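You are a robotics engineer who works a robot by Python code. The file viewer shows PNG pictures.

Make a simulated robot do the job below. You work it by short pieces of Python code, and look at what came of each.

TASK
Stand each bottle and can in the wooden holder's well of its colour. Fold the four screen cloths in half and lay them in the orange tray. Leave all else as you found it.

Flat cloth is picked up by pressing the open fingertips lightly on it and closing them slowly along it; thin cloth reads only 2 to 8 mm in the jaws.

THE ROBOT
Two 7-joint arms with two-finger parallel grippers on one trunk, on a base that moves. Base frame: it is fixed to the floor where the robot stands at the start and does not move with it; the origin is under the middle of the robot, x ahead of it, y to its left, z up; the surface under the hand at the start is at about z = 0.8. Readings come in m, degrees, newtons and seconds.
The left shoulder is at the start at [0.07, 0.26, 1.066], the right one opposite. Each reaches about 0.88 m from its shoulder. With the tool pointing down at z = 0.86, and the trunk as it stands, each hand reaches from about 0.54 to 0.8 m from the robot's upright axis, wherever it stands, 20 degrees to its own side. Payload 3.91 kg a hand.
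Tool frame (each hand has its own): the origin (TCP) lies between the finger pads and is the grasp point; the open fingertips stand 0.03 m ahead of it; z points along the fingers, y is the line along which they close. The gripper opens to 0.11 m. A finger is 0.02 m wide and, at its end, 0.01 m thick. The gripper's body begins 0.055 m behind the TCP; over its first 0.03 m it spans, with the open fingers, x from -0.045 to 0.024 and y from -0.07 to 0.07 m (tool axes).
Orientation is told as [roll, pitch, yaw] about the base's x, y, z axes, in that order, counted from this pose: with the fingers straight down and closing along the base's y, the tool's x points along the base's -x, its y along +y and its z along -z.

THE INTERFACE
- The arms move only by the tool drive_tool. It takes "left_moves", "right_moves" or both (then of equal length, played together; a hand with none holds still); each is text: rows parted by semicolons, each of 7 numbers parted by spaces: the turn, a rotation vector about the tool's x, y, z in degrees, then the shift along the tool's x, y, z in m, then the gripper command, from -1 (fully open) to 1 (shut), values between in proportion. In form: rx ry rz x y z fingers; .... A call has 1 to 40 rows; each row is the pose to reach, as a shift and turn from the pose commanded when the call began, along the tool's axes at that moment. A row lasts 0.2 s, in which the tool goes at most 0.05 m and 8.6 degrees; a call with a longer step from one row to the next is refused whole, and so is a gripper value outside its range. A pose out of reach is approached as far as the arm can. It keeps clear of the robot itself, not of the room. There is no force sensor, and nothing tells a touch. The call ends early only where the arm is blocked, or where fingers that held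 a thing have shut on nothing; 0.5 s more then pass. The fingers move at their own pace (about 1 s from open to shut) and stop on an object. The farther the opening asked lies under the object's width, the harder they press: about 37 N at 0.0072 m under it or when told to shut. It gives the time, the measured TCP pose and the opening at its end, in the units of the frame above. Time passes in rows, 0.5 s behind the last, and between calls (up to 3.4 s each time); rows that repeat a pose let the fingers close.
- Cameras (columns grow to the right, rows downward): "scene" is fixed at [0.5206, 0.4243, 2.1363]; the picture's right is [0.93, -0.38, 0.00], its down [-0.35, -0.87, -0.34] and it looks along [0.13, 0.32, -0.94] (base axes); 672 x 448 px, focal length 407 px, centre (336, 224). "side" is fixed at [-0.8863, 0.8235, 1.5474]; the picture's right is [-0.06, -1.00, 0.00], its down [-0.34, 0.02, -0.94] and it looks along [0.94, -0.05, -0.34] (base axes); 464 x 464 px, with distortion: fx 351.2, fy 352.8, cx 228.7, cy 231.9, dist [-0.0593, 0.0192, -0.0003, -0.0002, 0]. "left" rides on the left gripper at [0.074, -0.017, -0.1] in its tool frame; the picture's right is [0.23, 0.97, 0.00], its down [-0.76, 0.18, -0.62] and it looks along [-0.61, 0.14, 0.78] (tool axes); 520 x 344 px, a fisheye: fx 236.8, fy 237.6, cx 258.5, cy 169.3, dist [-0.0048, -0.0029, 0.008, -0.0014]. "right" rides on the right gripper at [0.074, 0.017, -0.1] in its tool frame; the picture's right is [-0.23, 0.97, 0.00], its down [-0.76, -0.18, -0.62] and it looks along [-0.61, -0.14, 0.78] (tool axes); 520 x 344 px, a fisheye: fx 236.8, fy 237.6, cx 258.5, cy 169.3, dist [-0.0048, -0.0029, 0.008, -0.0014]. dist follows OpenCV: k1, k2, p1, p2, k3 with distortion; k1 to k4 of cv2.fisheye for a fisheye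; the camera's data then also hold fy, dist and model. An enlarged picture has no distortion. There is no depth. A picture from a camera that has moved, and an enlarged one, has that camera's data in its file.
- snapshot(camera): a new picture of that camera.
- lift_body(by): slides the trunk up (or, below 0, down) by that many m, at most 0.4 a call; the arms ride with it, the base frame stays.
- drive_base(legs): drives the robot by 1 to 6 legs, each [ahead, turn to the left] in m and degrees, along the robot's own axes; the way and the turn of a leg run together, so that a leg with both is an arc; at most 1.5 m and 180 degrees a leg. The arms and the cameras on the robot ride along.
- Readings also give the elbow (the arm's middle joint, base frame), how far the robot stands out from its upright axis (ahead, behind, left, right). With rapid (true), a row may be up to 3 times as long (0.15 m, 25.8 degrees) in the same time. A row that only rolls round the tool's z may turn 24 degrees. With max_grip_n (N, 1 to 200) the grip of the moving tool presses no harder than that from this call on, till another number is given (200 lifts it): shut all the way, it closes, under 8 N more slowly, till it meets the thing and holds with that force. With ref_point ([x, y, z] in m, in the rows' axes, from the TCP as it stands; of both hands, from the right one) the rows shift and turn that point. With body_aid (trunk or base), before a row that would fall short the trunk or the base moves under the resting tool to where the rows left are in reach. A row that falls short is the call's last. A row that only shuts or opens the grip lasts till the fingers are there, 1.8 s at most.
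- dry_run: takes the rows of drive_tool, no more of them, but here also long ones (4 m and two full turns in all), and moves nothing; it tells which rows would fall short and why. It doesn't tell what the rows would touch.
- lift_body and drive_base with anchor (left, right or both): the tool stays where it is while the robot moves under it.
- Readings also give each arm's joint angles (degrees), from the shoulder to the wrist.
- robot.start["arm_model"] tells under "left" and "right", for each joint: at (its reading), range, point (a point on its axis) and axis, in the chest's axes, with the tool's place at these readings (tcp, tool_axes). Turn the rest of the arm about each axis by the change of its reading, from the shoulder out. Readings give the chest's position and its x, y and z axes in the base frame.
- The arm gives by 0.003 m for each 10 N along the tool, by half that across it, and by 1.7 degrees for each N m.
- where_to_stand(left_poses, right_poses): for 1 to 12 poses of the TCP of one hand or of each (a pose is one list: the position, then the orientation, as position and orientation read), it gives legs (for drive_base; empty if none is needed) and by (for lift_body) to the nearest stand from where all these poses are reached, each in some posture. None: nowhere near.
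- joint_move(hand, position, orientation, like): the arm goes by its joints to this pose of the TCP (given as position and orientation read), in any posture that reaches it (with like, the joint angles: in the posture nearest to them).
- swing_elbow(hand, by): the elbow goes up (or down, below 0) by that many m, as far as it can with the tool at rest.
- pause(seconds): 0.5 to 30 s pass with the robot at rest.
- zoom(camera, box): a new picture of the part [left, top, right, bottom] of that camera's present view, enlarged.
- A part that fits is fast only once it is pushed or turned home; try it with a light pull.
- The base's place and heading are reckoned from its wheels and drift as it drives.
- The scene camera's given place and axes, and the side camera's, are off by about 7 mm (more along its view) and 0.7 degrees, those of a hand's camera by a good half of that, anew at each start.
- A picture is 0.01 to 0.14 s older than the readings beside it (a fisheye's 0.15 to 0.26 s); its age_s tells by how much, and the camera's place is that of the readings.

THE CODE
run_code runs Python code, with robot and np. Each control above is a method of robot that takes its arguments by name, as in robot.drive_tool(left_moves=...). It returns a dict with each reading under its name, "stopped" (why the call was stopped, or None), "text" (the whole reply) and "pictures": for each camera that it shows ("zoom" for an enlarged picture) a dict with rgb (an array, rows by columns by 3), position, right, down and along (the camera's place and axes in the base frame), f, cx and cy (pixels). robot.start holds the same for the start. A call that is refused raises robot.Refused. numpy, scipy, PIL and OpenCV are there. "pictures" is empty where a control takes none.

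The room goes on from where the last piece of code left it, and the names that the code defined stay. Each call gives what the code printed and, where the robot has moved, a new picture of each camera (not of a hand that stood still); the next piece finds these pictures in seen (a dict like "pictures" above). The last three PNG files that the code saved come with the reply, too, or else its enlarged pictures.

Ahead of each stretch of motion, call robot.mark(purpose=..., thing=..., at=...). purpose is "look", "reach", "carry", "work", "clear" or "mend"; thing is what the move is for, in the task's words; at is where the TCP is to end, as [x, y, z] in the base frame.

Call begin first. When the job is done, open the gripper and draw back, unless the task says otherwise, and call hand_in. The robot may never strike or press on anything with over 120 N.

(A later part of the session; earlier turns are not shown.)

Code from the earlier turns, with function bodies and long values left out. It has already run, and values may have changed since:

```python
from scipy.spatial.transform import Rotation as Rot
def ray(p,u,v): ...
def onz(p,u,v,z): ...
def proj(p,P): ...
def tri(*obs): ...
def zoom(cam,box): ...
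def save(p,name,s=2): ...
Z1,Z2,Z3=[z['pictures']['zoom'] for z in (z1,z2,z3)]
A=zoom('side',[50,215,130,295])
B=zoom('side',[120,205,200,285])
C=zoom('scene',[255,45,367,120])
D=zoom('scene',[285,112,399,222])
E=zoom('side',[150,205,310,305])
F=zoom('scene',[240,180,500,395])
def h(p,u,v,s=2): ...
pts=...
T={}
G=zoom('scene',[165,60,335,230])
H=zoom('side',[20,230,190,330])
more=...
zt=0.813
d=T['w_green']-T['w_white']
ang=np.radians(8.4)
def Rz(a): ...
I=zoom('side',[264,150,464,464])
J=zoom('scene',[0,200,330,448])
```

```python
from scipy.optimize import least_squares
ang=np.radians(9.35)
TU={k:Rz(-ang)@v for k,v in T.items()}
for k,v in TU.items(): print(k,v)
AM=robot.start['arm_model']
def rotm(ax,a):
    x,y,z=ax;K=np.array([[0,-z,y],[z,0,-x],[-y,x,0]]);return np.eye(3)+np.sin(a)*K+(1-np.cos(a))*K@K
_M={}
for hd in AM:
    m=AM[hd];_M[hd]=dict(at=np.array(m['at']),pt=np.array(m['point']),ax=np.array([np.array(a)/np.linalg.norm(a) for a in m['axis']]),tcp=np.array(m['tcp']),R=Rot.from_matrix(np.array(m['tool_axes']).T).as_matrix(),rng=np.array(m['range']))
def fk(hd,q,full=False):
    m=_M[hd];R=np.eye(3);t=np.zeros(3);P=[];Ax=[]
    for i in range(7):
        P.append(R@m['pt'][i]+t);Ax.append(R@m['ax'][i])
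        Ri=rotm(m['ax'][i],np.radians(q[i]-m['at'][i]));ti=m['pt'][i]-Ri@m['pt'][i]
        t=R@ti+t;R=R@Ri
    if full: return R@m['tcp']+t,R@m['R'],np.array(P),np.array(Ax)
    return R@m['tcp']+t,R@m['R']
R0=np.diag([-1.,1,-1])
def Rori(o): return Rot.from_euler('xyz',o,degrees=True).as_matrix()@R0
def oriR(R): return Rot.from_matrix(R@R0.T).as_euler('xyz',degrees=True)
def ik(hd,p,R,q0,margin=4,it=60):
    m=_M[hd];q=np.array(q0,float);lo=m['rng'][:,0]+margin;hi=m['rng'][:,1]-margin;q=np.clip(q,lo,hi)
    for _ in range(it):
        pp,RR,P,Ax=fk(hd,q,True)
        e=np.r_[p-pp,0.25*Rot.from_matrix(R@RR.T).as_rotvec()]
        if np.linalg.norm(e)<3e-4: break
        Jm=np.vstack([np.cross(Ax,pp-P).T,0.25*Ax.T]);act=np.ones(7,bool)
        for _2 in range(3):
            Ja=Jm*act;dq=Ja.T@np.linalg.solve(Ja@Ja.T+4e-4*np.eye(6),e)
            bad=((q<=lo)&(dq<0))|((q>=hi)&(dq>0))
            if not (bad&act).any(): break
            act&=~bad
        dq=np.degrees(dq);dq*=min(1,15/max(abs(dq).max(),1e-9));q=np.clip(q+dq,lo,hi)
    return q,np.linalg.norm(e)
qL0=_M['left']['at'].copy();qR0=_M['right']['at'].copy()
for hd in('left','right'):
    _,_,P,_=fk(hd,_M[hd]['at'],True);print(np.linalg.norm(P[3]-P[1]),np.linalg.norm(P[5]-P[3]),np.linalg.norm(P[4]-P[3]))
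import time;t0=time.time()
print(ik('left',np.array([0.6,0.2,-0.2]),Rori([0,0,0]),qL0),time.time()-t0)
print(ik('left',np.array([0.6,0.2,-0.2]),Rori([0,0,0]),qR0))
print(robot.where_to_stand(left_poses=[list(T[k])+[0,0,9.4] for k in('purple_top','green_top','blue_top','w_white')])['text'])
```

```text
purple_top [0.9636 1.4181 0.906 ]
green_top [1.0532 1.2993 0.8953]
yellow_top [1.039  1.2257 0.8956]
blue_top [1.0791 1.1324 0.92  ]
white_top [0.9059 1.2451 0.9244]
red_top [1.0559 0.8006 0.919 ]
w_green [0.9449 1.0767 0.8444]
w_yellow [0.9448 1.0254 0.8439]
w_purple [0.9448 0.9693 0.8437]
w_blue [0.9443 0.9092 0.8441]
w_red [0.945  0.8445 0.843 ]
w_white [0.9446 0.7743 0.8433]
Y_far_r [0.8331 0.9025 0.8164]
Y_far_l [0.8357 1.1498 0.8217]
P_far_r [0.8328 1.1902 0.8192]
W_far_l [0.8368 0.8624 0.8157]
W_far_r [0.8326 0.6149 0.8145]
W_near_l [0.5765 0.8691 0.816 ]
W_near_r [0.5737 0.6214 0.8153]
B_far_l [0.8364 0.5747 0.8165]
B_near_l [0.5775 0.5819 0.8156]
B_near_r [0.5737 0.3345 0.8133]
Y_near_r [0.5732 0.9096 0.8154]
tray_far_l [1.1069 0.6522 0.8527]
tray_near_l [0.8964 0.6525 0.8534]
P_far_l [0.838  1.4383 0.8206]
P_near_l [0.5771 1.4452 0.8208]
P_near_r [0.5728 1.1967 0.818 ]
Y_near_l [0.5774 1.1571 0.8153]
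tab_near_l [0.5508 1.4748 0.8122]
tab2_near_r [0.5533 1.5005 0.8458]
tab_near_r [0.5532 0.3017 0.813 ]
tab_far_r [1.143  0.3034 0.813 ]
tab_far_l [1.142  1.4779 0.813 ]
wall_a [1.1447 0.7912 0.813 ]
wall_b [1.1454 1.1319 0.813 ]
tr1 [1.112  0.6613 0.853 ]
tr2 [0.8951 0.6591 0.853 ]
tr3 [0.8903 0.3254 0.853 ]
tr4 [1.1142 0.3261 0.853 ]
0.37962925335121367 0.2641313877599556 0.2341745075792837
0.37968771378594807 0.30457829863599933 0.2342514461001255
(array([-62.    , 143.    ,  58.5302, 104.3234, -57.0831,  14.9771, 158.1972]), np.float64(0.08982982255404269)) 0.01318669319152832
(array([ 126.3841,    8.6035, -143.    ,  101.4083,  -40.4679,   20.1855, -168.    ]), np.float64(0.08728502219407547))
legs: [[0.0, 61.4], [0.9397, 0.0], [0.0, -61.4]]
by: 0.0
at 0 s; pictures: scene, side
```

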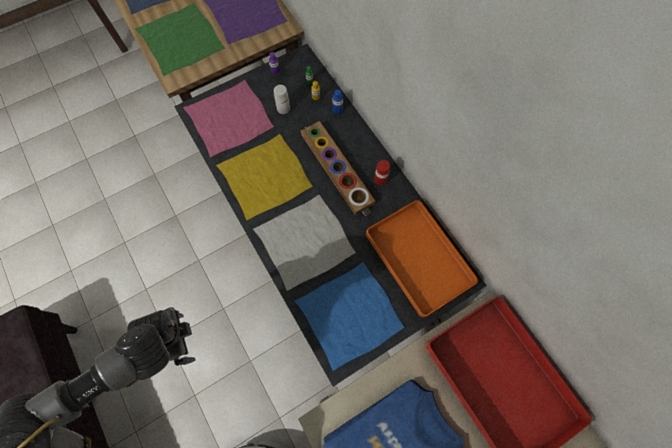

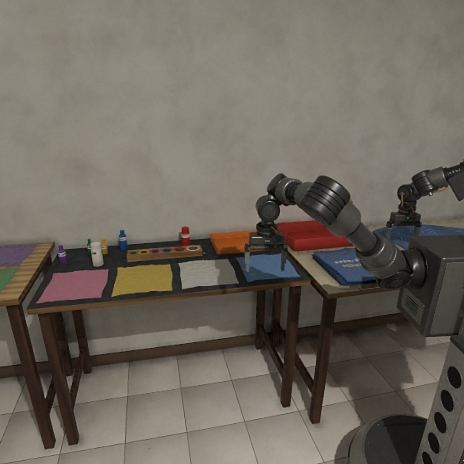

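```python
rng=np.random.default_rng(0)
def ikall(hd,p,R,n=40,margin=4):
    out=[];r=_M[hd]['rng']
    for _ in range(n):
        q,e=ik(hd,np.array(p,float),R,rng.uniform(r[:,0],r[:,1]),margin,it=80)
        if e<1e-3: out.append(q)
    return out
for hd,p in(('left',[0.6,0.2,-0.2]),('left',[0.45,0.1,-0.4]),('right',[0.6,-0.2,-0.2])):
    S=ikall(hd,p,Rori([0,0,0]));print(hd,p,len(S))
    for q in sorted(S,key=lambda q:q[0])[::max(1,len(S)//10)]:
        print(np.round(q),fk(hd,q,True)[2][3])
for hd in('left','right'):
    print(hd,fk(hd,np.zeros(7),True))
```

```text
left [0.6, 0.2, -0.2] 4
[ 106.   20. -109.   79.  -80.   18.  148.] [0.4241 0.36   0.093 ]
[ 109.   19. -114.   80.  -76.   20.  150.] [0.4215 0.3568 0.1052]
[ 115.   16. -128.   83.  -62.   27.  156.] [0.4131 0.3417 0.1401]
[ 120.   13. -138.   86.  -51.   32.  161.] [0.406  0.3247 0.1642]
left [0.45, 0.1, -0.4] 0
right [0.6, -0.2, -0.2] 3
[ 106.   20. -109.   79.  -80.   18.  148.] [ 0.4243 -0.3602  0.0929]
[ 106.   20. -109.   79.  -80.   18.  148.] [ 0.4243 -0.3602  0.0929]
[ 106.   20. -109.   79.  -80.   18.  148.] [ 0.4243 -0.3601  0.093 ]
left (array([ 0.0698,  0.2601, -0.8778]), array([[-1.    , -0.0001,  0.0001],
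       [-0.0001,  1.    ,  0.0001],
       [-0.0001,  0.0001, -1.    ]]), array([[ 0.0699,  0.1875,  0.0001],
       [ 0.0699,  0.2599,  0.0002],
       [ 0.0699,  0.26  , -0.1132],
       [ 0.1009,  0.26  , -0.3782],
       [ 0.0699,  0.26  , -0.6103],
       [ 0.0699,  0.2601, -0.6878],
       [ 0.0698,  0.2601, -0.7428]]), array([[ 0.    , -1.    , -0.0003],
       [ 1.    ,  0.    , -0.    ],
       [ 0.    , -0.0003,  1.    ],
       [ 0.0001, -1.    , -0.0002],
       [ 1.    ,  0.0001,  0.    ],
       [ 0.0001, -1.    , -0.0001],
       [-0.0001, -0.0001,  1.    ]]))
right (array([ 0.0702, -0.26  , -0.8781]), array([[-1.    , -0.0001,  0.0002],
       [-0.0001,  1.    ,  0.0003],
       [-0.0002,  0.0003, -1.    ]]), array([[ 0.0699, -0.1881,  0.    ],
       [ 0.0699, -0.2604, -0.    ],
       [ 0.0699, -0.2604, -0.1136],
       [ 0.1009, -0.2603, -0.3785],
       [ 0.07  , -0.2602, -0.6107],
       [ 0.07  , -0.2601, -0.6881],
       [ 0.0701, -0.2601, -0.7431]]), array([[ 0.    , -1.    , -0.0003],
       [-1.    , -0.0001, -0.0001],
       [ 0.0002,  0.0004, -1.    ],
       [ 0.0001, -1.    , -0.0004],
       [-1.    , -0.0001, -0.0002],
       [ 0.0001, -1.    , -0.0003],
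       [ 0.0002,  0.0003, -1.    ]]))
at 0 s; pictures: none, as the robot has not moved
```

```python
def reachmap(hd,y,o,seeds,zs=(-0.1,-0.2,-0.3,-0.4,-0.45,-0.5,-0.55,-0.6),xs=np.arange(0.25,0.91,0.05)):
    print(hd,'y',y,'ori',o);print('      '+' '.join('%4.2f'%x for x in xs))
    for z in zs:
        s=''
        for x in xs:
            c=''
            for nm,sd in seeds:
                ok=False
                for q0 in sd:
                    q,e=ik(hd,np.array([x,y,z]),Rori(o),q0)
                    if e<1e-3 and ((nm=='d' and q[2]>-75 and q[0]<100) or (nm=='u' and q[2]<=-75)): ok=True;break
                c+=nm if ok else '.'
            s+='  '+c+' '
        print('%5.2f '%z+s)
dn=[[20,15,0,80,0,-90,0],[30,40,-40,80,-30,-80,40]];up=[[115,16,-128,83,-62,27,90],[115,16,-128,83,-62,27,-150],[115,16,-128,83,-62,27,150]]
print(fk('left',dn[0]))
for y,o in((0.1,[0,0,-90]),(0.1,[0,-30,0]),(-0.2,[0,-30,0]),(0.4,[0,-30,0])):
    reachmap('left',y,o,[('d',dn),('u',up)])
```

```text
(array([ 0.564 ,  0.4282, -0.4878]), array([[-0.9828, -0.0885,  0.1623],
       [-0.0448,  0.9659,  0.2551],
       [-0.1793,  0.2434, -0.9532]]))
left y 0.1 ori [0, 0, -90]
      0.25 0.30 0.35 0.40 0.45 0.50 0.55 0.60 0.65 0.70 0.75 0.80 0.85 0.90
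-0.10   ..   ..   .u   .u   .u   .u   .u   .u   .u   d.   ..   ..   ..   .. 
-0.20   ..   ..   .u   .u   .u   .u   .u   .u   .u   d.   ..   ..   ..   .. 
-0.30   ..   .u   .u   .u   .u   .u   .u   .u   .u   d.   ..   ..   ..   .. 
-0.40   .u   .u   .u   .u   .u   .u   .u   du   du   d.   ..   ..   ..   .. 
-0.45   .u   .u   .u   .u   .u   .u   du   du   du   ..   ..   ..   ..   .. 
-0.50   du   du   du   du   du   du   du   du   d.   ..   ..   ..   ..   .. 
-0.55   du   du   du   du   du   du   du   du   ..   ..   ..   ..   ..   .. 
-0.60   du   du   du   du   du   du   du   d.   ..   ..   ..   ..   ..   .. 
left y 0.1 ori [0, -30, 0]
      0.25 0.30 0.35 0.40 0.45 0.50 0.55 0.60 0.65 0.70 0.75 0.80 0.85 0.90
-0.10   ..   ..   ..   ..   .u   .u   .u   ..   .u   .u   du   du   ..   .. 
-0.20   ..   ..   ..   ..   .u   .u   .u   ..   du   du   du   du   ..   .. 
-0.30   ..   ..   ..   .u   .u   .u   du   du   du   du   du   du   ..   .. 
-0.40   ..   du   d.   du   du   du   du   du   du   du   du   ..   ..   .. 
-0.45   du   du   d.   du   du   du   du   du   du   du   du   ..   ..   .. 
-0.50   du   d.   du   du   du   du   du   du   du   du   ..   ..   ..   .. 
-0.55   .u   .u   .u   du   du   du   du   du   du   du   ..   ..   ..   .. 
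-0.60   .u   du   du   du   du   du   du   du   du   ..   ..   ..   ..   .. 
left y -0.2 ori [0, -30, 0]
      0.25 0.30 0.35 0.40 0.45 0.50 0.55 0.60 0.65 0.70 0.75 0.80 0.85 0.90
-0.10   ..   ..   ..   ..   ..   ..   ..   ..   ..   ..   ..   ..   ..   .. 
-0.20   ..   ..   ..   ..   ..   ..   ..   ..   ..   ..   ..   ..   ..   .. 
-0.30   ..   ..   ..   ..   ..   ..   ..   ..   ..   ..   ..   ..   ..   .. 
-0.40   ..   ..   ..   ..   ..   ..   ..   ..   ..   ..   ..   ..   ..   .. 
-0.45   ..   .u   .u   .u   ..   ..   ..   ..   ..   ..   ..   ..   ..   .. 
-0.50   ..   .u   .u   ..   ..   ..   ..   ..   ..   ..   ..   ..   ..   .. 
-0.55   ..   ..   ..   ..   ..   ..   ..   ..   ..   ..   ..   ..   ..   .. 
-0.60   ..   ..   ..   ..   ..   ..   ..   ..   ..   ..   ..   ..   ..   .. 
left y 0.4 ori [0, -30, 0]
      0.25 0.30 0.35 0.40 0.45 0.50 0.55 0.60 0.65 0.70 0.75 0.80 0.85 0.90
-0.10   ..   ..   ..   ..   .u   .u   .u   .u   .u   .u   du   du   ..   .. 
-0.20   ..   ..   ..   ..   .u   .u   .u   .u   .u   du   du   du   ..   .. 
-0.30   ..   ..   ..   .u   .u   .u   du   du   du   du   du   du   ..   .. 
-0.40   ..   du   du   du   du   du   du   du   du   du   du   d.   ..   .. 
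-0.45   du   du   du   du   du   du   du   du   du   du   du   ..   ..   .. 
-0.50   du   du   du   du   du   du   du   du   du   du   du   ..   ..   .. 
-0.55   du   du   du   du   du   du   du   du   du   du   ..   ..   ..   .. 
-0.60   du   du   du   du   du   du   du   du   du   ..   ..   ..   ..   ..
at 0 s; pictures: none, as the robot has not moved
```

```python
K=zoom('side',[228,195,318,285]);save(K,'a.png')
L1=zoom('left',[0,0,520,344]);save(L1,'b.png')
def ikc(hd,p,R,q0,steps=25):
    # IK with null-space push to joint-range centre; returns q, err, min margin
    m=_M[hd];mid=m['rng'].mean(1);half=(m['rng'][:,1]-m['rng'][:,0])/2
    q,e=ik(hd,p,R,q0,2)
    for _ in range(steps):
        if e>1e-3: break
        pp,RR,P,Ax=fk(hd,q,True);Jm=np.vstack([np.cross(Ax,pp-P).T,0.25*Ax.T]);n=np.linalg.svd(Jm)[2][-1]
        mg=lambda q:np.sum(np.exp(-(half-abs(q-mid))/8))
        c=[(mg(q+s*n),s) for s in(-4,0,4)];s=min(c)[1]
        if s==0: break
        q2,e2=ik(hd,p,R,q+s*n,2)
        if e2>1e-3: break
        q,e=q2,e2
    return q,e,float(np.min(half-abs(q-mid)))
def tochest(P,Rt,st):
    u0,v0,hdg,zs=st;Ri=Rz(-np.radians(hdg));return Ri@(np.array(P)-[u0,v0,zs]),Ri@Rt
qU=np.array([115,16,-128,83,-62,27,110.])
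for st in[(0.40,0.78,0,1.15),(0.40,0.78,0,1.25),(0.36,0.78,0,1.15),(0.36,0.74,0,1.2),(0.40,0.74,0,1.2)]:
    print(st)
    for k,yaw in[('red_top',-35),('w_red',-35),('w_white',-35),('white_top',-10),('blue_top',-15),('w_blue',-30),('purple_top',0),('green_top',0),('w_green',-25)]:
        s=k.ljust(11)
        for z in(0.885,1.02):
            p,R=tochest([*TU[k][:2],z],Rori([0,-15,yaw]),st);q,e,mg=ikc('left',p,R,qU);s+=f' | {np.round(q).astype(int)} e={e:.3f} m={mg:.0f}'
        print(s)
```

```text
(0.4, 0.78, 0, 1.15)
red_top     | [ 100    0 -116   65  -57   12  125] e=0.000 m=23 | [ 116   -2 -121   66  -58   28  129] e=0.000 m=21
w_red       | [ 104   13 -115  101  -57   -2  143] e=0.000 m=27 | [ 123   12 -116  103  -56   15  147] e=0.000 m=25
w_white     | [ 103    3 -113   93  -58    0  147] e=0.000 m=25 | [ 120    3 -112   94  -59   16  149] e=0.000 m=23
white_top   | [ 111   66 -122  107  -63   -3  119] e=0.000 m=21 | [ 136   61 -131  107  -72   12  122] e=0.000 m=12
blue_top    | [ 101   34 -118   69  -58   10  114] e=0.000 m=26 | [ 118   31 -127   69  -63   24  116] e=0.000 m=20
w_blue      | [ 105   21 -117  107  -57   -4  144] e=0.000 m=27 | [ 125   21 -118  108  -57   14  148] e=0.000 m=24
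purple_top  | [ 104   63 -119   63  -62   12   94] e=0.000 m=22 | [ 125   57 -131   60  -74   21   92] e=0.000 m=10
green_top   | [ 101   46 -120   60  -60   13  109] e=0.000 m=24 | [ 118   42 -129   58  -69   24  107] e=0.000 m=15
w_green     | [ 106   45 -118  109  -59   -4  128] e=0.000 m=25 | [ 127   42 -122  110  -63   13  132] e=0.000 m=21
(0.4, 0.78, 0, 1.25)
red_top     | [  87   -1 -112   56  -56    3  116] e=0.000 m=22 | [ 105    0 -118   66  -57   16  127] e=0.000 m=23
w_red       | [  90   12 -114   94  -55  -12  136] e=0.000 m=29 | [ 110   12 -116  103  -57    2  145] e=0.000 m=27
w_white     | [  90    2 -113   86  -57  -10  139] e=0.000 m=25 | [ 109    2 -114   95  -58    4  149] e=0.000 m=23
white_top   | [  88   65 -110  100  -54  -11  112] e=0.000 m=30 | [ 118   65 -124  108  -66    1  121] e=0.000 m=18
blue_top    | [  88   33 -113   62  -53    5  109] e=0.000 m=31 | [ 106   34 -121   71  -59   14  115] e=0.000 m=25
w_blue      | [  91   21 -115  100  -55  -14  136] e=0.000 m=29 | [ 111   21 -118  108  -57    0  146] e=0.000 m=26
purple_top  | [  85   61 -111   58  -52   11   93] e=0.000 m=32 | [ 110   62 -122   64  -65   14   94] e=0.000 m=19
green_top   | [  86   44 -113   53  -53   10  105] e=0.000 m=31 | [ 105   46 -120   60  -63   15  108] e=0.000 m=21
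w_green     | [  90   44 -114  102  -53  -13  120] e=0.000 m=31 | [ 112   44 -119  110  -60    0  130] e=0.000 m=24
(0.36, 0.78, 0, 1.15)
red_top     | [  97   -6 -118   46  -58   20  115] e=0.000 m=17 | [ 113   -8 -125   48  -60   36  119] e=0.000 m=15
w_red       | [ 104   11 -116   92  -56    2  136] e=0.000 m=28 | [ 120   11 -116   92  -58   18  139] e=0.000 m=26
w_white     | [ 103    1 -114   83  -57    4  139] e=0.000 m=24 | [ 119    1 -114   84  -59   20  142] e=0.000 m=24
white_top   | [ 107   61 -118   97  -62    0  116] e=0.000 m=22 | [ 131   57 -129   97  -70   14  119] e=0.000 m=14
blue_top    | [  98   27 -118   52  -60   17  106] e=0.000 m=24 | [ 113   23 -128   51  -64   31  108] e=0.000 m=19
w_blue      | [ 105   19 -117   97  -56    0  138] e=0.000 m=28 | [ 121   19 -118   98  -59   16  140] e=0.000 m=25
purple_top  | [ 100   54 -120   49  -61   19   91] e=0.000 m=23 | [ 118   48 -132   44  -73   29   87] e=0.000 m=11
green_top   | [  97   36 -120   40  -61   21  101] e=0.000 m=23 | [ 111   31 -133   35  -69   35   99] e=0.000 m=14
w_green     | [ 105   41 -118   99  -58    0  123] e=0.000 m=26 | [ 124   38 -123  100  -62   16  126] e=0.000 m=22
(0.36, 0.74, 0, 1.2)
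red_top     | [  92    0 -116   50  -56   14  112] e=0.000 m=23 | [ 108    0 -121   56  -59   26  118] e=0.000 m=23
w_red       | [  98   16 -116   92  -54   -3  131] e=0.000 m=30 | [ 115   17 -116   96  -58   11  136] e=0.000 m=26
w_white     | [  97    7 -115   86  -56   -2  135] e=0.000 m=28 | [ 115    7 -117   90  -56   13  141] e=0.000 m=28
white_top   | [  97   63 -114   90  -58   -1  107] e=0.000 m=26 | [ 123   61 -126   93  -69   10  111] e=0.000 m=15
blue_top    | [  92   28 -117   44  -56   18   99] e=0.000 m=28 | [ 107   27 -124   48  -64   27  102] e=0.000 m=20
w_blue      | [  97   25 -115   96  -56   -6  130] e=0.000 m=28 | [ 116   25 -118  100  -58    9  136] e=0.000 m=26
purple_top  | [  90   48 -124   29  -54   32   85] e=0.000 m=23 | [ 108   46 -135   29  -67   38   80] e=0.000 m=12
green_top   | [  89   32 -131   24  -51   35  100] e=0.000 m=16 | [ 104   31 -138   25  -63   42   96] e=0.000 m=9
w_green     | [  97   45 -115   95  -56   -3  114] e=0.000 m=28 | [ 117   44 -121   99  -62   10  120] e=0.000 m=22
(0.4, 0.74, 0, 1.2)
red_top     | [  95    5 -115   67  -55    6  121] e=0.000 m=28 | [ 111    5 -119   72  -57   20  127] e=0.000 m=27
w_red       | [  98   18 -116  102  -56   -8  137] e=0.000 m=28 | [ 117   18 -117  106  -56    8  144] e=0.000 m=28
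w_white     | [  97    8 -114   95  -57   -7  142] e=0.000 m=27 | [ 116    8 -115  100  -57    9  148] e=0.000 m=24
white_top   | [  98   69 -114   99  -59   -4  109] e=0.000 m=25 | [ 128   67 -129  102  -70    8  114] e=0.000 m=14
blue_top    | [  93   37 -114   63  -57    9  106] e=0.000 m=27 | [ 111   35 -123   67  -63   19  110] e=0.000 m=21
w_blue      | [  99   27 -117  106  -55   -9  137] e=0.000 m=29 | [ 117   27 -117  110  -59    6  143] e=0.000 m=25
purple_top  | [  92   60 -114   49  -58   17   85] e=0.000 m=26 | [ 115   58 -127   49  -71   22   84] e=0.000 m=13
green_top   | [  92   45 -116   48  -57   15   99] e=0.000 m=27 | [ 110   44 -125   50  -67   22  100] e=0.000 m=17
w_green     | [  97   50 -115  104  -57   -7  118] e=0.000 m=27 | [ 121   48 -123  109  -62    8  125] e=0.000 m=22
at 0 s; pictures: a.png, b.png
```

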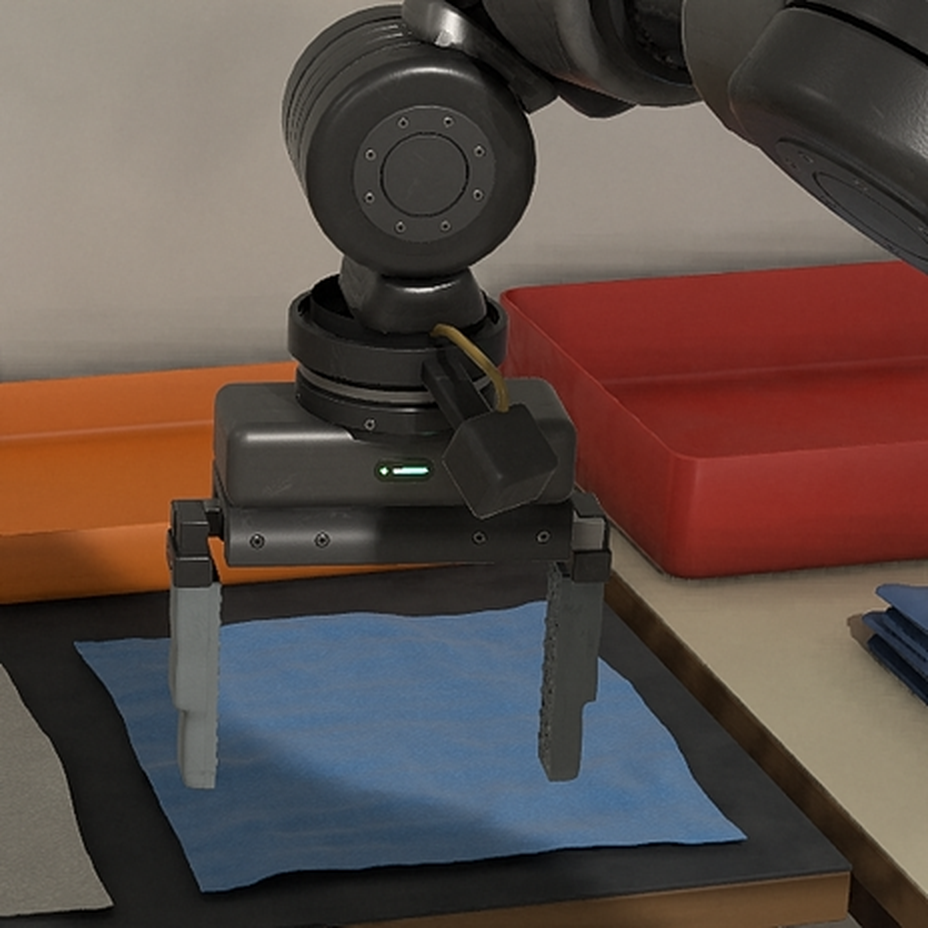

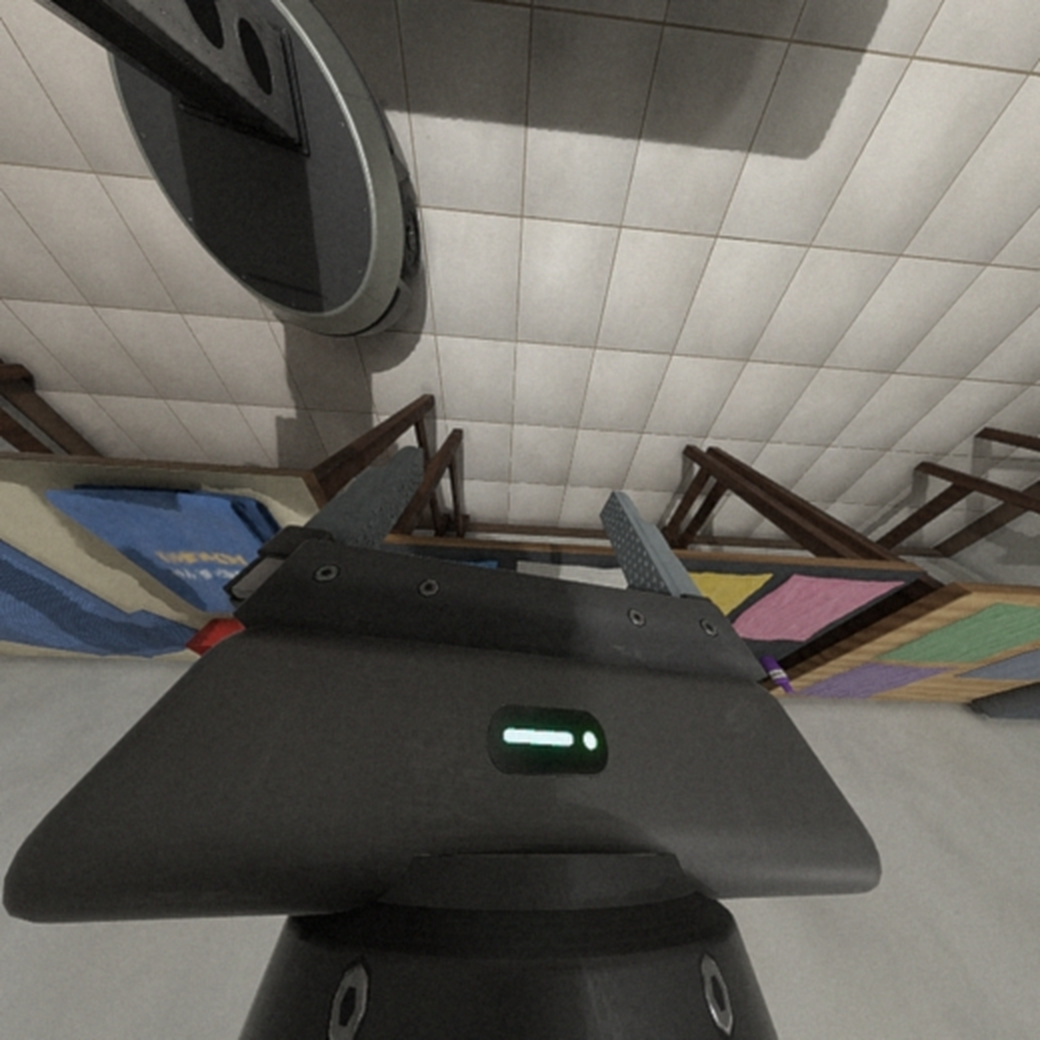

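```python
def two(c,line,z,hw=0.1,tilt=0):
    # c: centre (u,v); line: direction (deg, table frame) from right hand to left hand
    d=np.array([np.cos(np.radians(line)),np.sin(np.radians(line))])
    Rl=Rz(np.radians(line-90))
    Tt=Rot.from_euler('y',-tilt,degrees=True).as_matrix()
    return (np.r_[np.array(c)+hw*d,z],Rl@Tt@Rori([0,0,-90])),(np.r_[np.array(c)-hw*d,z],Rl@Tt@Rori([0,0,90]))
qU2=np.array([100,10,-115,95,-57,0,70.])
def ev(st,c,line,z,tilt=0):
    s='';mm=99
    for hd,(P,Rt) in zip(('left','right'),two(c,line,z,tilt=tilt)):
        p,R=tochest(P,Rt,st);q,e,mg=ikc(hd,p,R,qU2);s+=f' | {np.round(q).astype(int)} e={e:.3f} m={mg:.0f}';mm=min(mm,mg if e<1e-3 else -100*e)
    return mm,s
for u0,v0,zs in[(0.39,0.76,1.22),(0.35,0.76,1.22),(0.35,0.70,1.22)]:
    print(u0,v0,zs)
    for nm,c,lines,zz in[('pink',(0.705,1.318),(90,180),(0.845,1.03)),('yel',(0.705,1.03),(90,180),(0.845,1.03)),('white',(0.705,0.742),(90,),(0.845,1.03)),('blue',(0.705,0.455),(90,0),(0.845,1.03)),('trayfar',(1.04,0.493),(90,),(0.98,1.03)),('traynear',(0.93,0.493),(90,),(0.85,))]:
        b=np.degrees(np.arctan2(c[1]-v0,c[0]-u0))
        for line in lines:
            res=[(min(ev((u0,v0,hh,zs),c,line,z)[0] for z in zz),round(hh)) for hh in np.round(b)+np.array([-15,-7,0,7,15])]
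            print('  ',nm,line,[(round(a),b) for a,b in res])
```

```text
0.39 0.76 1.22
   pink 90 [(0, 46), (-2, 54), (-5, 61), (-7, 68), (-11, 76)]
   pink 180 [(-7, 46), (-3, 54), (-1, 61), (13, 68), (-1, 76)]
   yel 90 [(14, 26), (14, 34), (7, 41), (2, 48), (-2, 56)]
   yel 180 [(-4, 26), (-3, 34), (-2, 41), (3, 48), (11, 56)]
   white 90 [(-6, -18), (-3, -10), (2, -3), (-2, 4), (-5, 12)]
   blue 90 [(-1, -59), (2, -51), (8, -44), (14, -37), (14, -29)]
   blue 0 [(13, -59), (12, -51), (5, -44), (0, -37), (-2, -29)]
   trayfar 90 [(-8, -37), (-6, -29), (-4, -22), (-1, -15), (-4, -7)]
   traynear 90 [(-4, -41), (0, -33), (18, -26), (18, -19), (5, -11)]
0.35 0.76 1.22
   pink 90 [(-1, 43), (-4, 51), (-6, 58), (-8, 65), (-12, 73)]
   pink 180 [(-8, 43), (-5, 51), (-3, 58), (0, 65), (-2, 73)]
   yel 90 [(14, 22), (22, 30), (17, 37), (10, 44), (2, 52)]
   yel 180 [(-4, 22), (-3, 30), (-1, 37), (5, 44), (13, 52)]
   white 90 [(-3, -18), (2, -10), (8, -3), (3, 4), (-2, 12)]
   blue 90 [(5, -56), (12, -48), (18, -41), (22, -34), (14, -26)]
   blue 0 [(13, -56), (14, -48), (8, -41), (0, -34), (-2, -26)]
   trayfar 90 [(-11, -36), (-8, -28), (-7, -21), (-4, -14), (-6, -6)]
   traynear 90 [(-6, -40), (-3, -32), (0, -25), (14, -18), (-1, -10)]
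0.35 0.7 1.22
   pink 90 [(-5, 45), (-7, 53), (-10, 60), (-13, 67), (-15, 75)]
   pink 180 [(-12, 45), (-9, 53), (-7, 60), (-4, 67), (-5, 75)]
   yel 90 [(14, 28), (21, 36), (19, 43), (13, 50), (3, 58)]
   yel 180 [(2, 28), (8, 36), (14, 43), (20, 50), (13, 58)]
   white 90 [(-2, -8), (5, 0), (7, 7), (0, 14), (-3, 22)]
   blue 90 [(-1, -50), (7, -42), (14, -35), (21, -28), (15, -20)]
   blue 0 [(7, -50), (0, -42), (-2, -35), (-4, -28), (-6, -20)]
   trayfar 90 [(-9, -32), (-6, -24), (-5, -17), (-2, -10), (-5, -2)]
   traynear 90 [(-5, -35), (0, -27), (17, -20), (17, -13), (0, -5)]
at 0 s; pictures: none, as the robot has not moved
```

```python
from scipy.interpolate import PchipInterpolator
S={k:v for k,v in robot.start.items()}
cmd={};grip={'left':-1.0,'right':-1.0}
def pose(hd): return np.array(S[hd+'_position']),Rori(S[hd+'_orientation'])
def sync(hds=('left','right')):
    for hd in hds: cmd[hd]=pose(hd)
sync()
def gw(w): return float(np.clip(1-2*w/0.11,-1,1))
def upd(r):
    for k,v in r.items():
        if k not in('pictures',): S[k]=v
    return r
def plan(W,n=None,ease=True):
    """W: {hand:[(pos,R,g or None,speed m/row),...]} same number of waypoints for each hand"""
    hs=list(W);m=len(W[hs[0]]);cost=np.zeros(m);D={}
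    for hd in hs:
        p0,Ra=cmd[hd];P=[p0];Rs=[Ra];Gs=[grip[hd]]
        for i,(p,R,g,v) in enumerate(W[hd]):
            R=Rs[-1] if R is None else R
            c=max(np.linalg.norm(p-P[-1])/v,np.degrees(Rot.from_matrix(Rs[-1].T@R).magnitude())/6.5,0.3)
            cost[i]=max(cost[i],c);P.append(np.array(p,float));Rs.append(R);Gs.append(Gs[-1] if g is None else g)
        D[hd]=(np.array(P),np.array([Rot.from_matrix(Ra.T@R).as_rotvec() for R in Rs]),np.array(Gs))
    s=np.r_[0,np.cumsum(cost)];N=n or int(np.ceil(s[-1]))+(2 if ease else 0)
    while True:
        w=np.ones(N)
        if ease and N>=5: w[0]=w[-1]=0.35;w[1]=w[-2]=0.75
        elif ease and N>=3: w[0]=w[-1]=0.6
        t=np.cumsum(w)/w.sum()*s[-1];t[-1]=s[-1];out={};ok=True
        for hd in hs:
            P,V,Gs=D[hd];pp=PchipInterpolator(s,P)(t);vv=PchipInterpolator(s,V)(t);gg=np.interp(t,s,Gs)
            dp=np.linalg.norm(np.diff(np.vstack([P[0],pp]),axis=0),axis=1).max()
            rr=Rot.from_rotvec(np.vstack([[0,0,0],vv]));da=np.degrees((rr[:-1].inv()*rr[1:]).magnitude()).max()
            if dp>0.049 or da>8.4: ok=False
            out[hd]=[(pp[i],cmd[hd][1]@Rot.from_rotvec(vv[i]).as_matrix(),gg[i]) for i in range(N)]
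        if ok: return out
        N+=1
def rowtxt(hd,seq,base=None):
    p0,Ra=base or cmd[hd]
    return '; '.join(' '.join('%.3f'%a for a in np.degrees(Rot.from_matrix(Ra.T@R).as_rotvec()))+' '+' '.join('%.5f'%a for a in Ra.T@(p-p0))+' %.4f'%np.clip(g,-1,1) for p,R,g in seq)
def show():
    for hd in('left','right'): print(hd,S[hd+'_position'],S[hd+'_orientation'],'w',S[hd+'_width'],S[hd+'_joint angles'],'err mm',np.round(1000*(pose(hd)[0]-cmd[hd][0]),1))
    print('t',S['clock'],'base',S['robot x, y, heading'],'chest',S['chest position'],'stopped',S['stopped'])
def run(seqs,**kw):
    r=robot.drive_tool(**{hd+'_moves':rowtxt(hd,sq) for hd,sq in seqs.items()},**kw);upd(r)
    for hd,sq in seqs.items(): cmd[hd]=(sq[-1][0].copy(),sq[-1][1].copy());grip[hd]=float(sq[-1][2])
    if r['stopped']: print('STOPPED',r['text'])
    return r
def dry(seqs):
    return robot.dry_run(**{hd+'_moves':rowtxt(hd,sq) for hd,sq in seqs.items()})['text']
A3=np.array
sq=plan({'left':[(A3([0.38,0.50,0.99]),Rori([0,-6,-10]),None,0.04),(A3([0.46,0.25,0.93]),Rori([0,-15,-20]),gw(0.07),0.04)],
         'right':[(A3([0.45,-0.14,0.98]),Rori([0,0,-45]),None,0.04),(A3([0.42,-0.29,0.94]),Rori([0,0,-90]),gw(0.07),0.04)]})
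print(len(sq['left']));print(dry(sq))
# two-hand closeness test (virtual)
t2={'left':sq['left'][::2]+[(A3([0.5,0.16,0.85]),Rori([0,0,-55]),0),(A3([0.5,0.1,0.8]),Rori([0,0,-90]),0),(A3([0.5,0.09,0.7]),Rori([0,0,-90]),0)],
    'right':sq['right'][::2]+[(A3([0.5,-0.2,0.85]),Rori([0,0,-90]),0),(A3([0.5,-0.1,0.8]),Rori([0,0,-90]),0),(A3([0.5,-0.09,0.7]),Rori([0,0,-90]),0)]}
print(dry(t2))
```

```text
16
every row is in reach
left hand would fall short: row 9, 10, 11 (row 9: joint 1, 2 at its end (1 is at the shoulder); short by 0.063 m and 17.0 degrees; another posture of the arm reaches the last pose; with body_aid the robot looks for a place from which the rows are in reach)
at 0 s; pictures: scene, side
```

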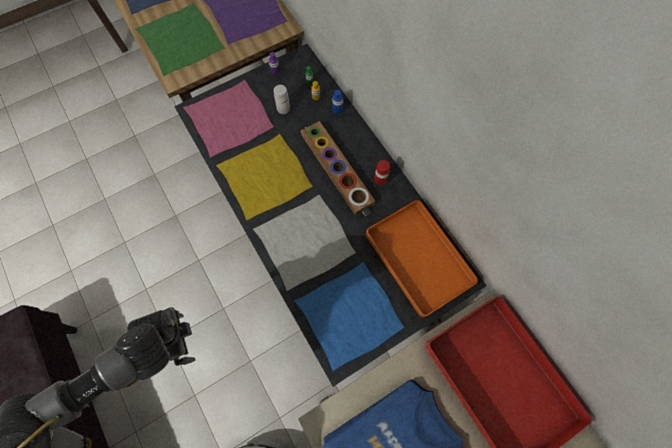

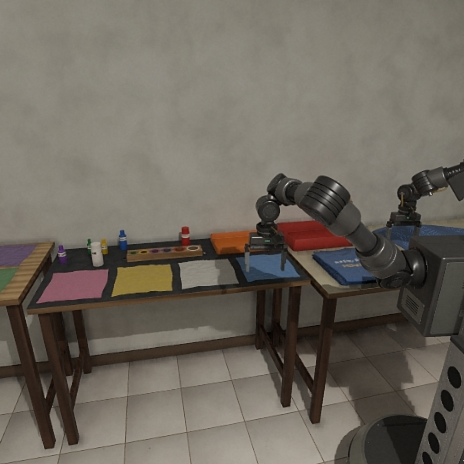

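```python
qr,e,mg=ikc('left',A3([0.47,0.25,-0.14]),Rori([0,-15,-20]),qU);print(qr,e,mg)
for t in np.linspace(0,1,6):
    p,R,P,_=fk('left',qL0+(qr-qL0)*t,True);print(p,oriR(R),P[3])
# base path check: turn, straight, arc
def simlegs(st,legs,n=12):
    x,y,a=st;a=np.radians(a);pts=[]
    for d,t in legs:
        t=np.radians(t)
        for i in range(n):
            dl=d/n;dt=t/n;ch=dl*(np.sinc(dt/2/np.pi));x+=ch*np.cos(a+dt/2);y+=ch*np.sin(a+dt/2);a+=dt;pts.append((x,y,np.degrees(a)))
    return np.array(pts)
b0=Rz(-ang)@A3([-0.0023,0.0018,0]);st0=(b0[0],b0[1],-9.35)
def f(x): 
    e=simlegs(st0,[(0,x[0]),(x[1],0),(x[2],-(x[0]-9.35))])[-1];return [e[0]-0.40,e[1]-0.77,0.1*(x[2]-0.42)]
x=least_squares(f,[90,0.5,0.4]).x;legs0=[[0,x[0]],[x[1],0],[x[2],-(x[0]-9.35)]];print(legs0)
pp=simlegs(st0,legs0);print(pp[-1])
cb=Rz(-ang)@onz(J,1078/2,792/2,0.80);print('beige corner',cb,np.min(np.hypot(pp[:,0]-cb[0],pp[:,1]-cb[1])))
```

```text
[ 129.2585   40.1145 -120.334   128.7193  -62.6652    7.032   156.0598] 1.2167999527310095e-06 15.280705990644663
[ 0.195   0.6351 -0.0273] [ 0.0172 -0.0859 -0.    ] [-0.0314  0.5287  0.2484]
[ 0.2342  0.5943 -0.157 ] [-17.1343  -4.812    6.4155] [-0.0332  0.6054  0.119 ]
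[ 0.3235  0.4933 -0.2245] [-28.3942  -5.9972   3.4941] [0.0485 0.6384 0.0208]
[ 0.4023  0.3756 -0.224 ] [-29.3963  -7.7793  -5.2518] [ 0.1721  0.6255 -0.    ]
[ 0.4458  0.2852 -0.189 ] [-19.1934 -10.5689 -14.4304] [0.2779 0.5709 0.0642]
[ 0.47  0.25 -0.14] [ -0.0001 -15.0001 -20.    ] [0.3171 0.4832 0.182 ]
[[0, np.float64(88.22169017805314)], [np.float64(0.5316277355489143), 0], [np.float64(0.42), np.float64(-78.87169017805314)]]
[ 0.4   0.77 -0.  ]
beige corner [0.417  0.2778 0.8   ] 0.35788623609811204
at 0 s; pictures: none, as the robot has not moved
```

```python
robot.mark(purpose='reach',thing='red can',at=[0.76,1.14,1.08])
upd(robot.lift_body(by=0.15));sync();show()
sq=plan({'right':[(A3([0.45,-0.14,1.13]),Rori([0,0,-45]),None,0.045),(A3([0.42,-0.29,1.09]),Rori([0,0,-90]),gw(0.06),0.045)]})
run(sq)
qr,e,mg=ikc('left',A3([0.50,0.24,-0.14]),Rori([0,-15,-20]),qU)
try:
    r=upd(robot.joint_move(hand='left',position=[0.50,0.24,1.076],orientation=[0,-15,-20],like=[float(a) for a in qr]));sync(['left'])
    show()
    if not r['stopped']:
        r=upd(robot.drive_base(legs=[[float(a),float(b)] for a,b in legs0]));sync();print(r['text'])
except robot.Refused as ex: print('refused',ex)
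```

```text
left [0.1955, 0.636, 1.1876] [-0.1, -0.1, 0.0] w 0.11 [27.8, 137.3, -34.4, 111.1, -75.7, 38.6, 90.6] err mm [0. 0. 0.]
right [0.4568, 0.0058, 1.1703] [0.0, 0.1, 0.1] w 0.11 [148.4, -7.9, -133.2, 99.6, -27.5, 49.3, -156.9] err mm [0. 0. 0.]
t 2.4 base [-0.0023, 0.0018, -0.0] chest [0.0004, 0.0006, 1.2163] stopped None
left [0.5001, 0.2398, 1.0759] [0.0, -14.8, -20.1] w 0.11 [125.0, 38.0, -116.6, 121.7, -65.2, 7.9, 152.3] err mm [0. 0. 0.]
right [0.4201, -0.2906, 1.0909] [-0.1, 0.1, -89.9] w 0.0601 [135.3, 41.1, -124.4, 128.4, -67.9, 24.4, -98.2] err mm [ 0.1 -0.6  0.9]
t 9.9 base [-0.0023, 0.0018, -0.0] chest [0.0001, -0.0003, 1.2161] stopped None
clock: 20.8
left_position: [0.735, 1.1155, 1.0759]
left_orientation: [0.0, -15.0, -12.8]
left_width: 0.11
left_joint angles: [124.9, 38.2, -116.3, 121.9, -65.4, 7.6, 152.4]
left_elbow: [0.5431, 1.325, 1.385]
right_position: [0.7228, 0.5795, 1.0911]
right_orientation: [-0.1, 0.0, -82.6]
right_width: 0.0601
right_joint angles: [135.2, 41.2, -124.2, 128.5, -68.0, 24.4, -98.2]
right_elbow: [0.624, 0.365, 1.4181]
trunk travel left (down, up): [-0.726, 0.214]
robot x, y, heading: [0.2703, 0.8146, 7.2]
stands out: [0.54, 0.28, 0.55, 0.57]
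chest position: [0.2694, 0.814, 1.2162]
chest axes: [[0.9919, 0.1267, 0.0002], [-0.1267, 0.9919, -0.0003], [-0.0002, 0.0003, 1.0]]
cut short: leg 3
at 21 s; pictures: scene, right, left, side
```

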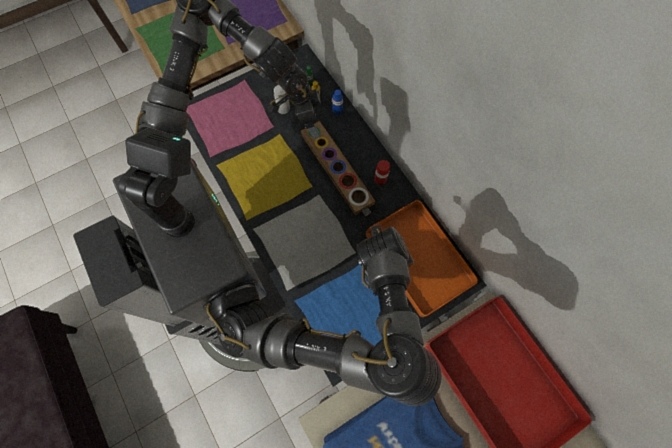

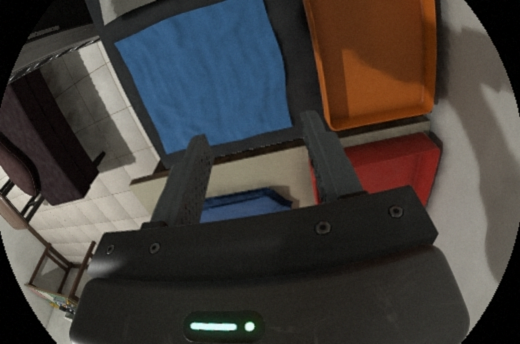

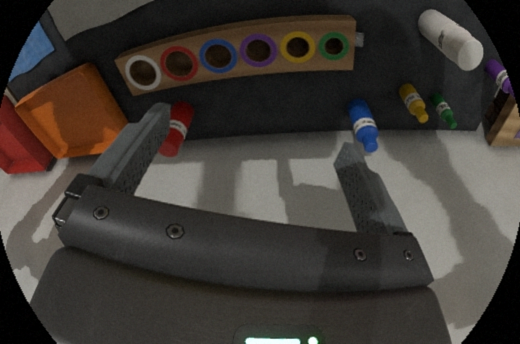

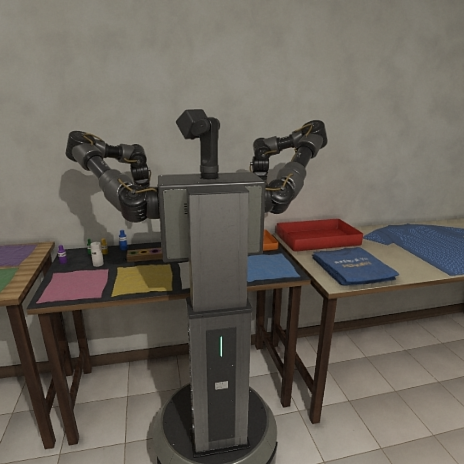

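```python
print(r['stopped'])
def zat(cam,P,half,ref=None):
    ref=ref or robot.snapshot(camera=cam)['pictures'][cam]
    c=proj(ref,P);H_,W_=ref['rgb'].shape[:2]
    x0=int(np.clip(c[0]-half,0,W_-2*half));y0=int(np.clip(c[1]-half,0,H_-2*half))
    z=zoom(cam,[x0,y0,x0+2*half,y0+2*half])
    if cam in('left','right'): z['tool']=pose(cam)
    z['cam']=cam
    return z
ref=robot.snapshot(camera='left')['pictures']['left']
print({a:b for a,b in ref.items() if a!='rgb'})
a1=zoom('left',[110,5,240,135]);a2=zoom('left',[235,0,365,130]);a3=zoom('left',[330,0,500,170])
for a in(a1,a2,a3): a['tool']=pose('left');a['cam']='left';print({k:(b if k!='rgb' else b.shape) for k,b in a.items() if k!='tool'})
save(a1,'a.png');save(a2,'b.png');save(a3,'c.png')
```

```text
None
{'position': array([0.6382, 1.1204, 1.1533]), 'right': array([ 0.0013,  0.9983, -0.0588]), 'down': array([0.5991, 0.0464, 0.7993]), 'along': array([ 0.8006, -0.0362, -0.598 ]), 'f': 236.8, 'cx': 258.5, 'cy': 169.3, 'fy': 237.6, 'dist': array([-0.0048, -0.0029,  0.008 , -0.0014]), 'model': 'fisheye', 'age_s': 0.177}
{'position': array([0.6382, 1.1204, 1.1533]), 'right': array([ 0.0013,  0.9983, -0.0588]), 'down': array([0.5991, 0.0464, 0.7993]), 'along': array([ 0.8006, -0.0362, -0.598 ]), 'f': 605.4, 'cx': 559.4, 'cy': 607.9, 'age_s': 0.177, 'rgb': (520, 520, 3), 'cam': 'left'}
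{'position': array([0.6382, 1.1204, 1.1533]), 'right': array([ 0.0013,  0.9983, -0.0588]), 'down': array([0.5991, 0.0464, 0.7993]), 'along': array([ 0.8006, -0.0362, -0.598 ]), 'f': 662.4, 'cx': 100.9, 'cy': 630.7, 'age_s': 0.177, 'rgb': (520, 520, 3), 'cam': 'left'}
{'position': array([0.6382, 1.1204, 1.1533]), 'right': array([ 0.0013,  0.9983, -0.0588]), 'down': array([0.5991, 0.0464, 0.7993]), 'along': array([ 0.8006, -0.0362, -0.598 ]), 'f': 241.9, 'cx': 1.0, 'cy': 518.6, 'age_s': 0.177, 'rgb': (520, 520, 3), 'cam': 'left'}
at 21 s; pictures: a.png, b.png, c.png
```

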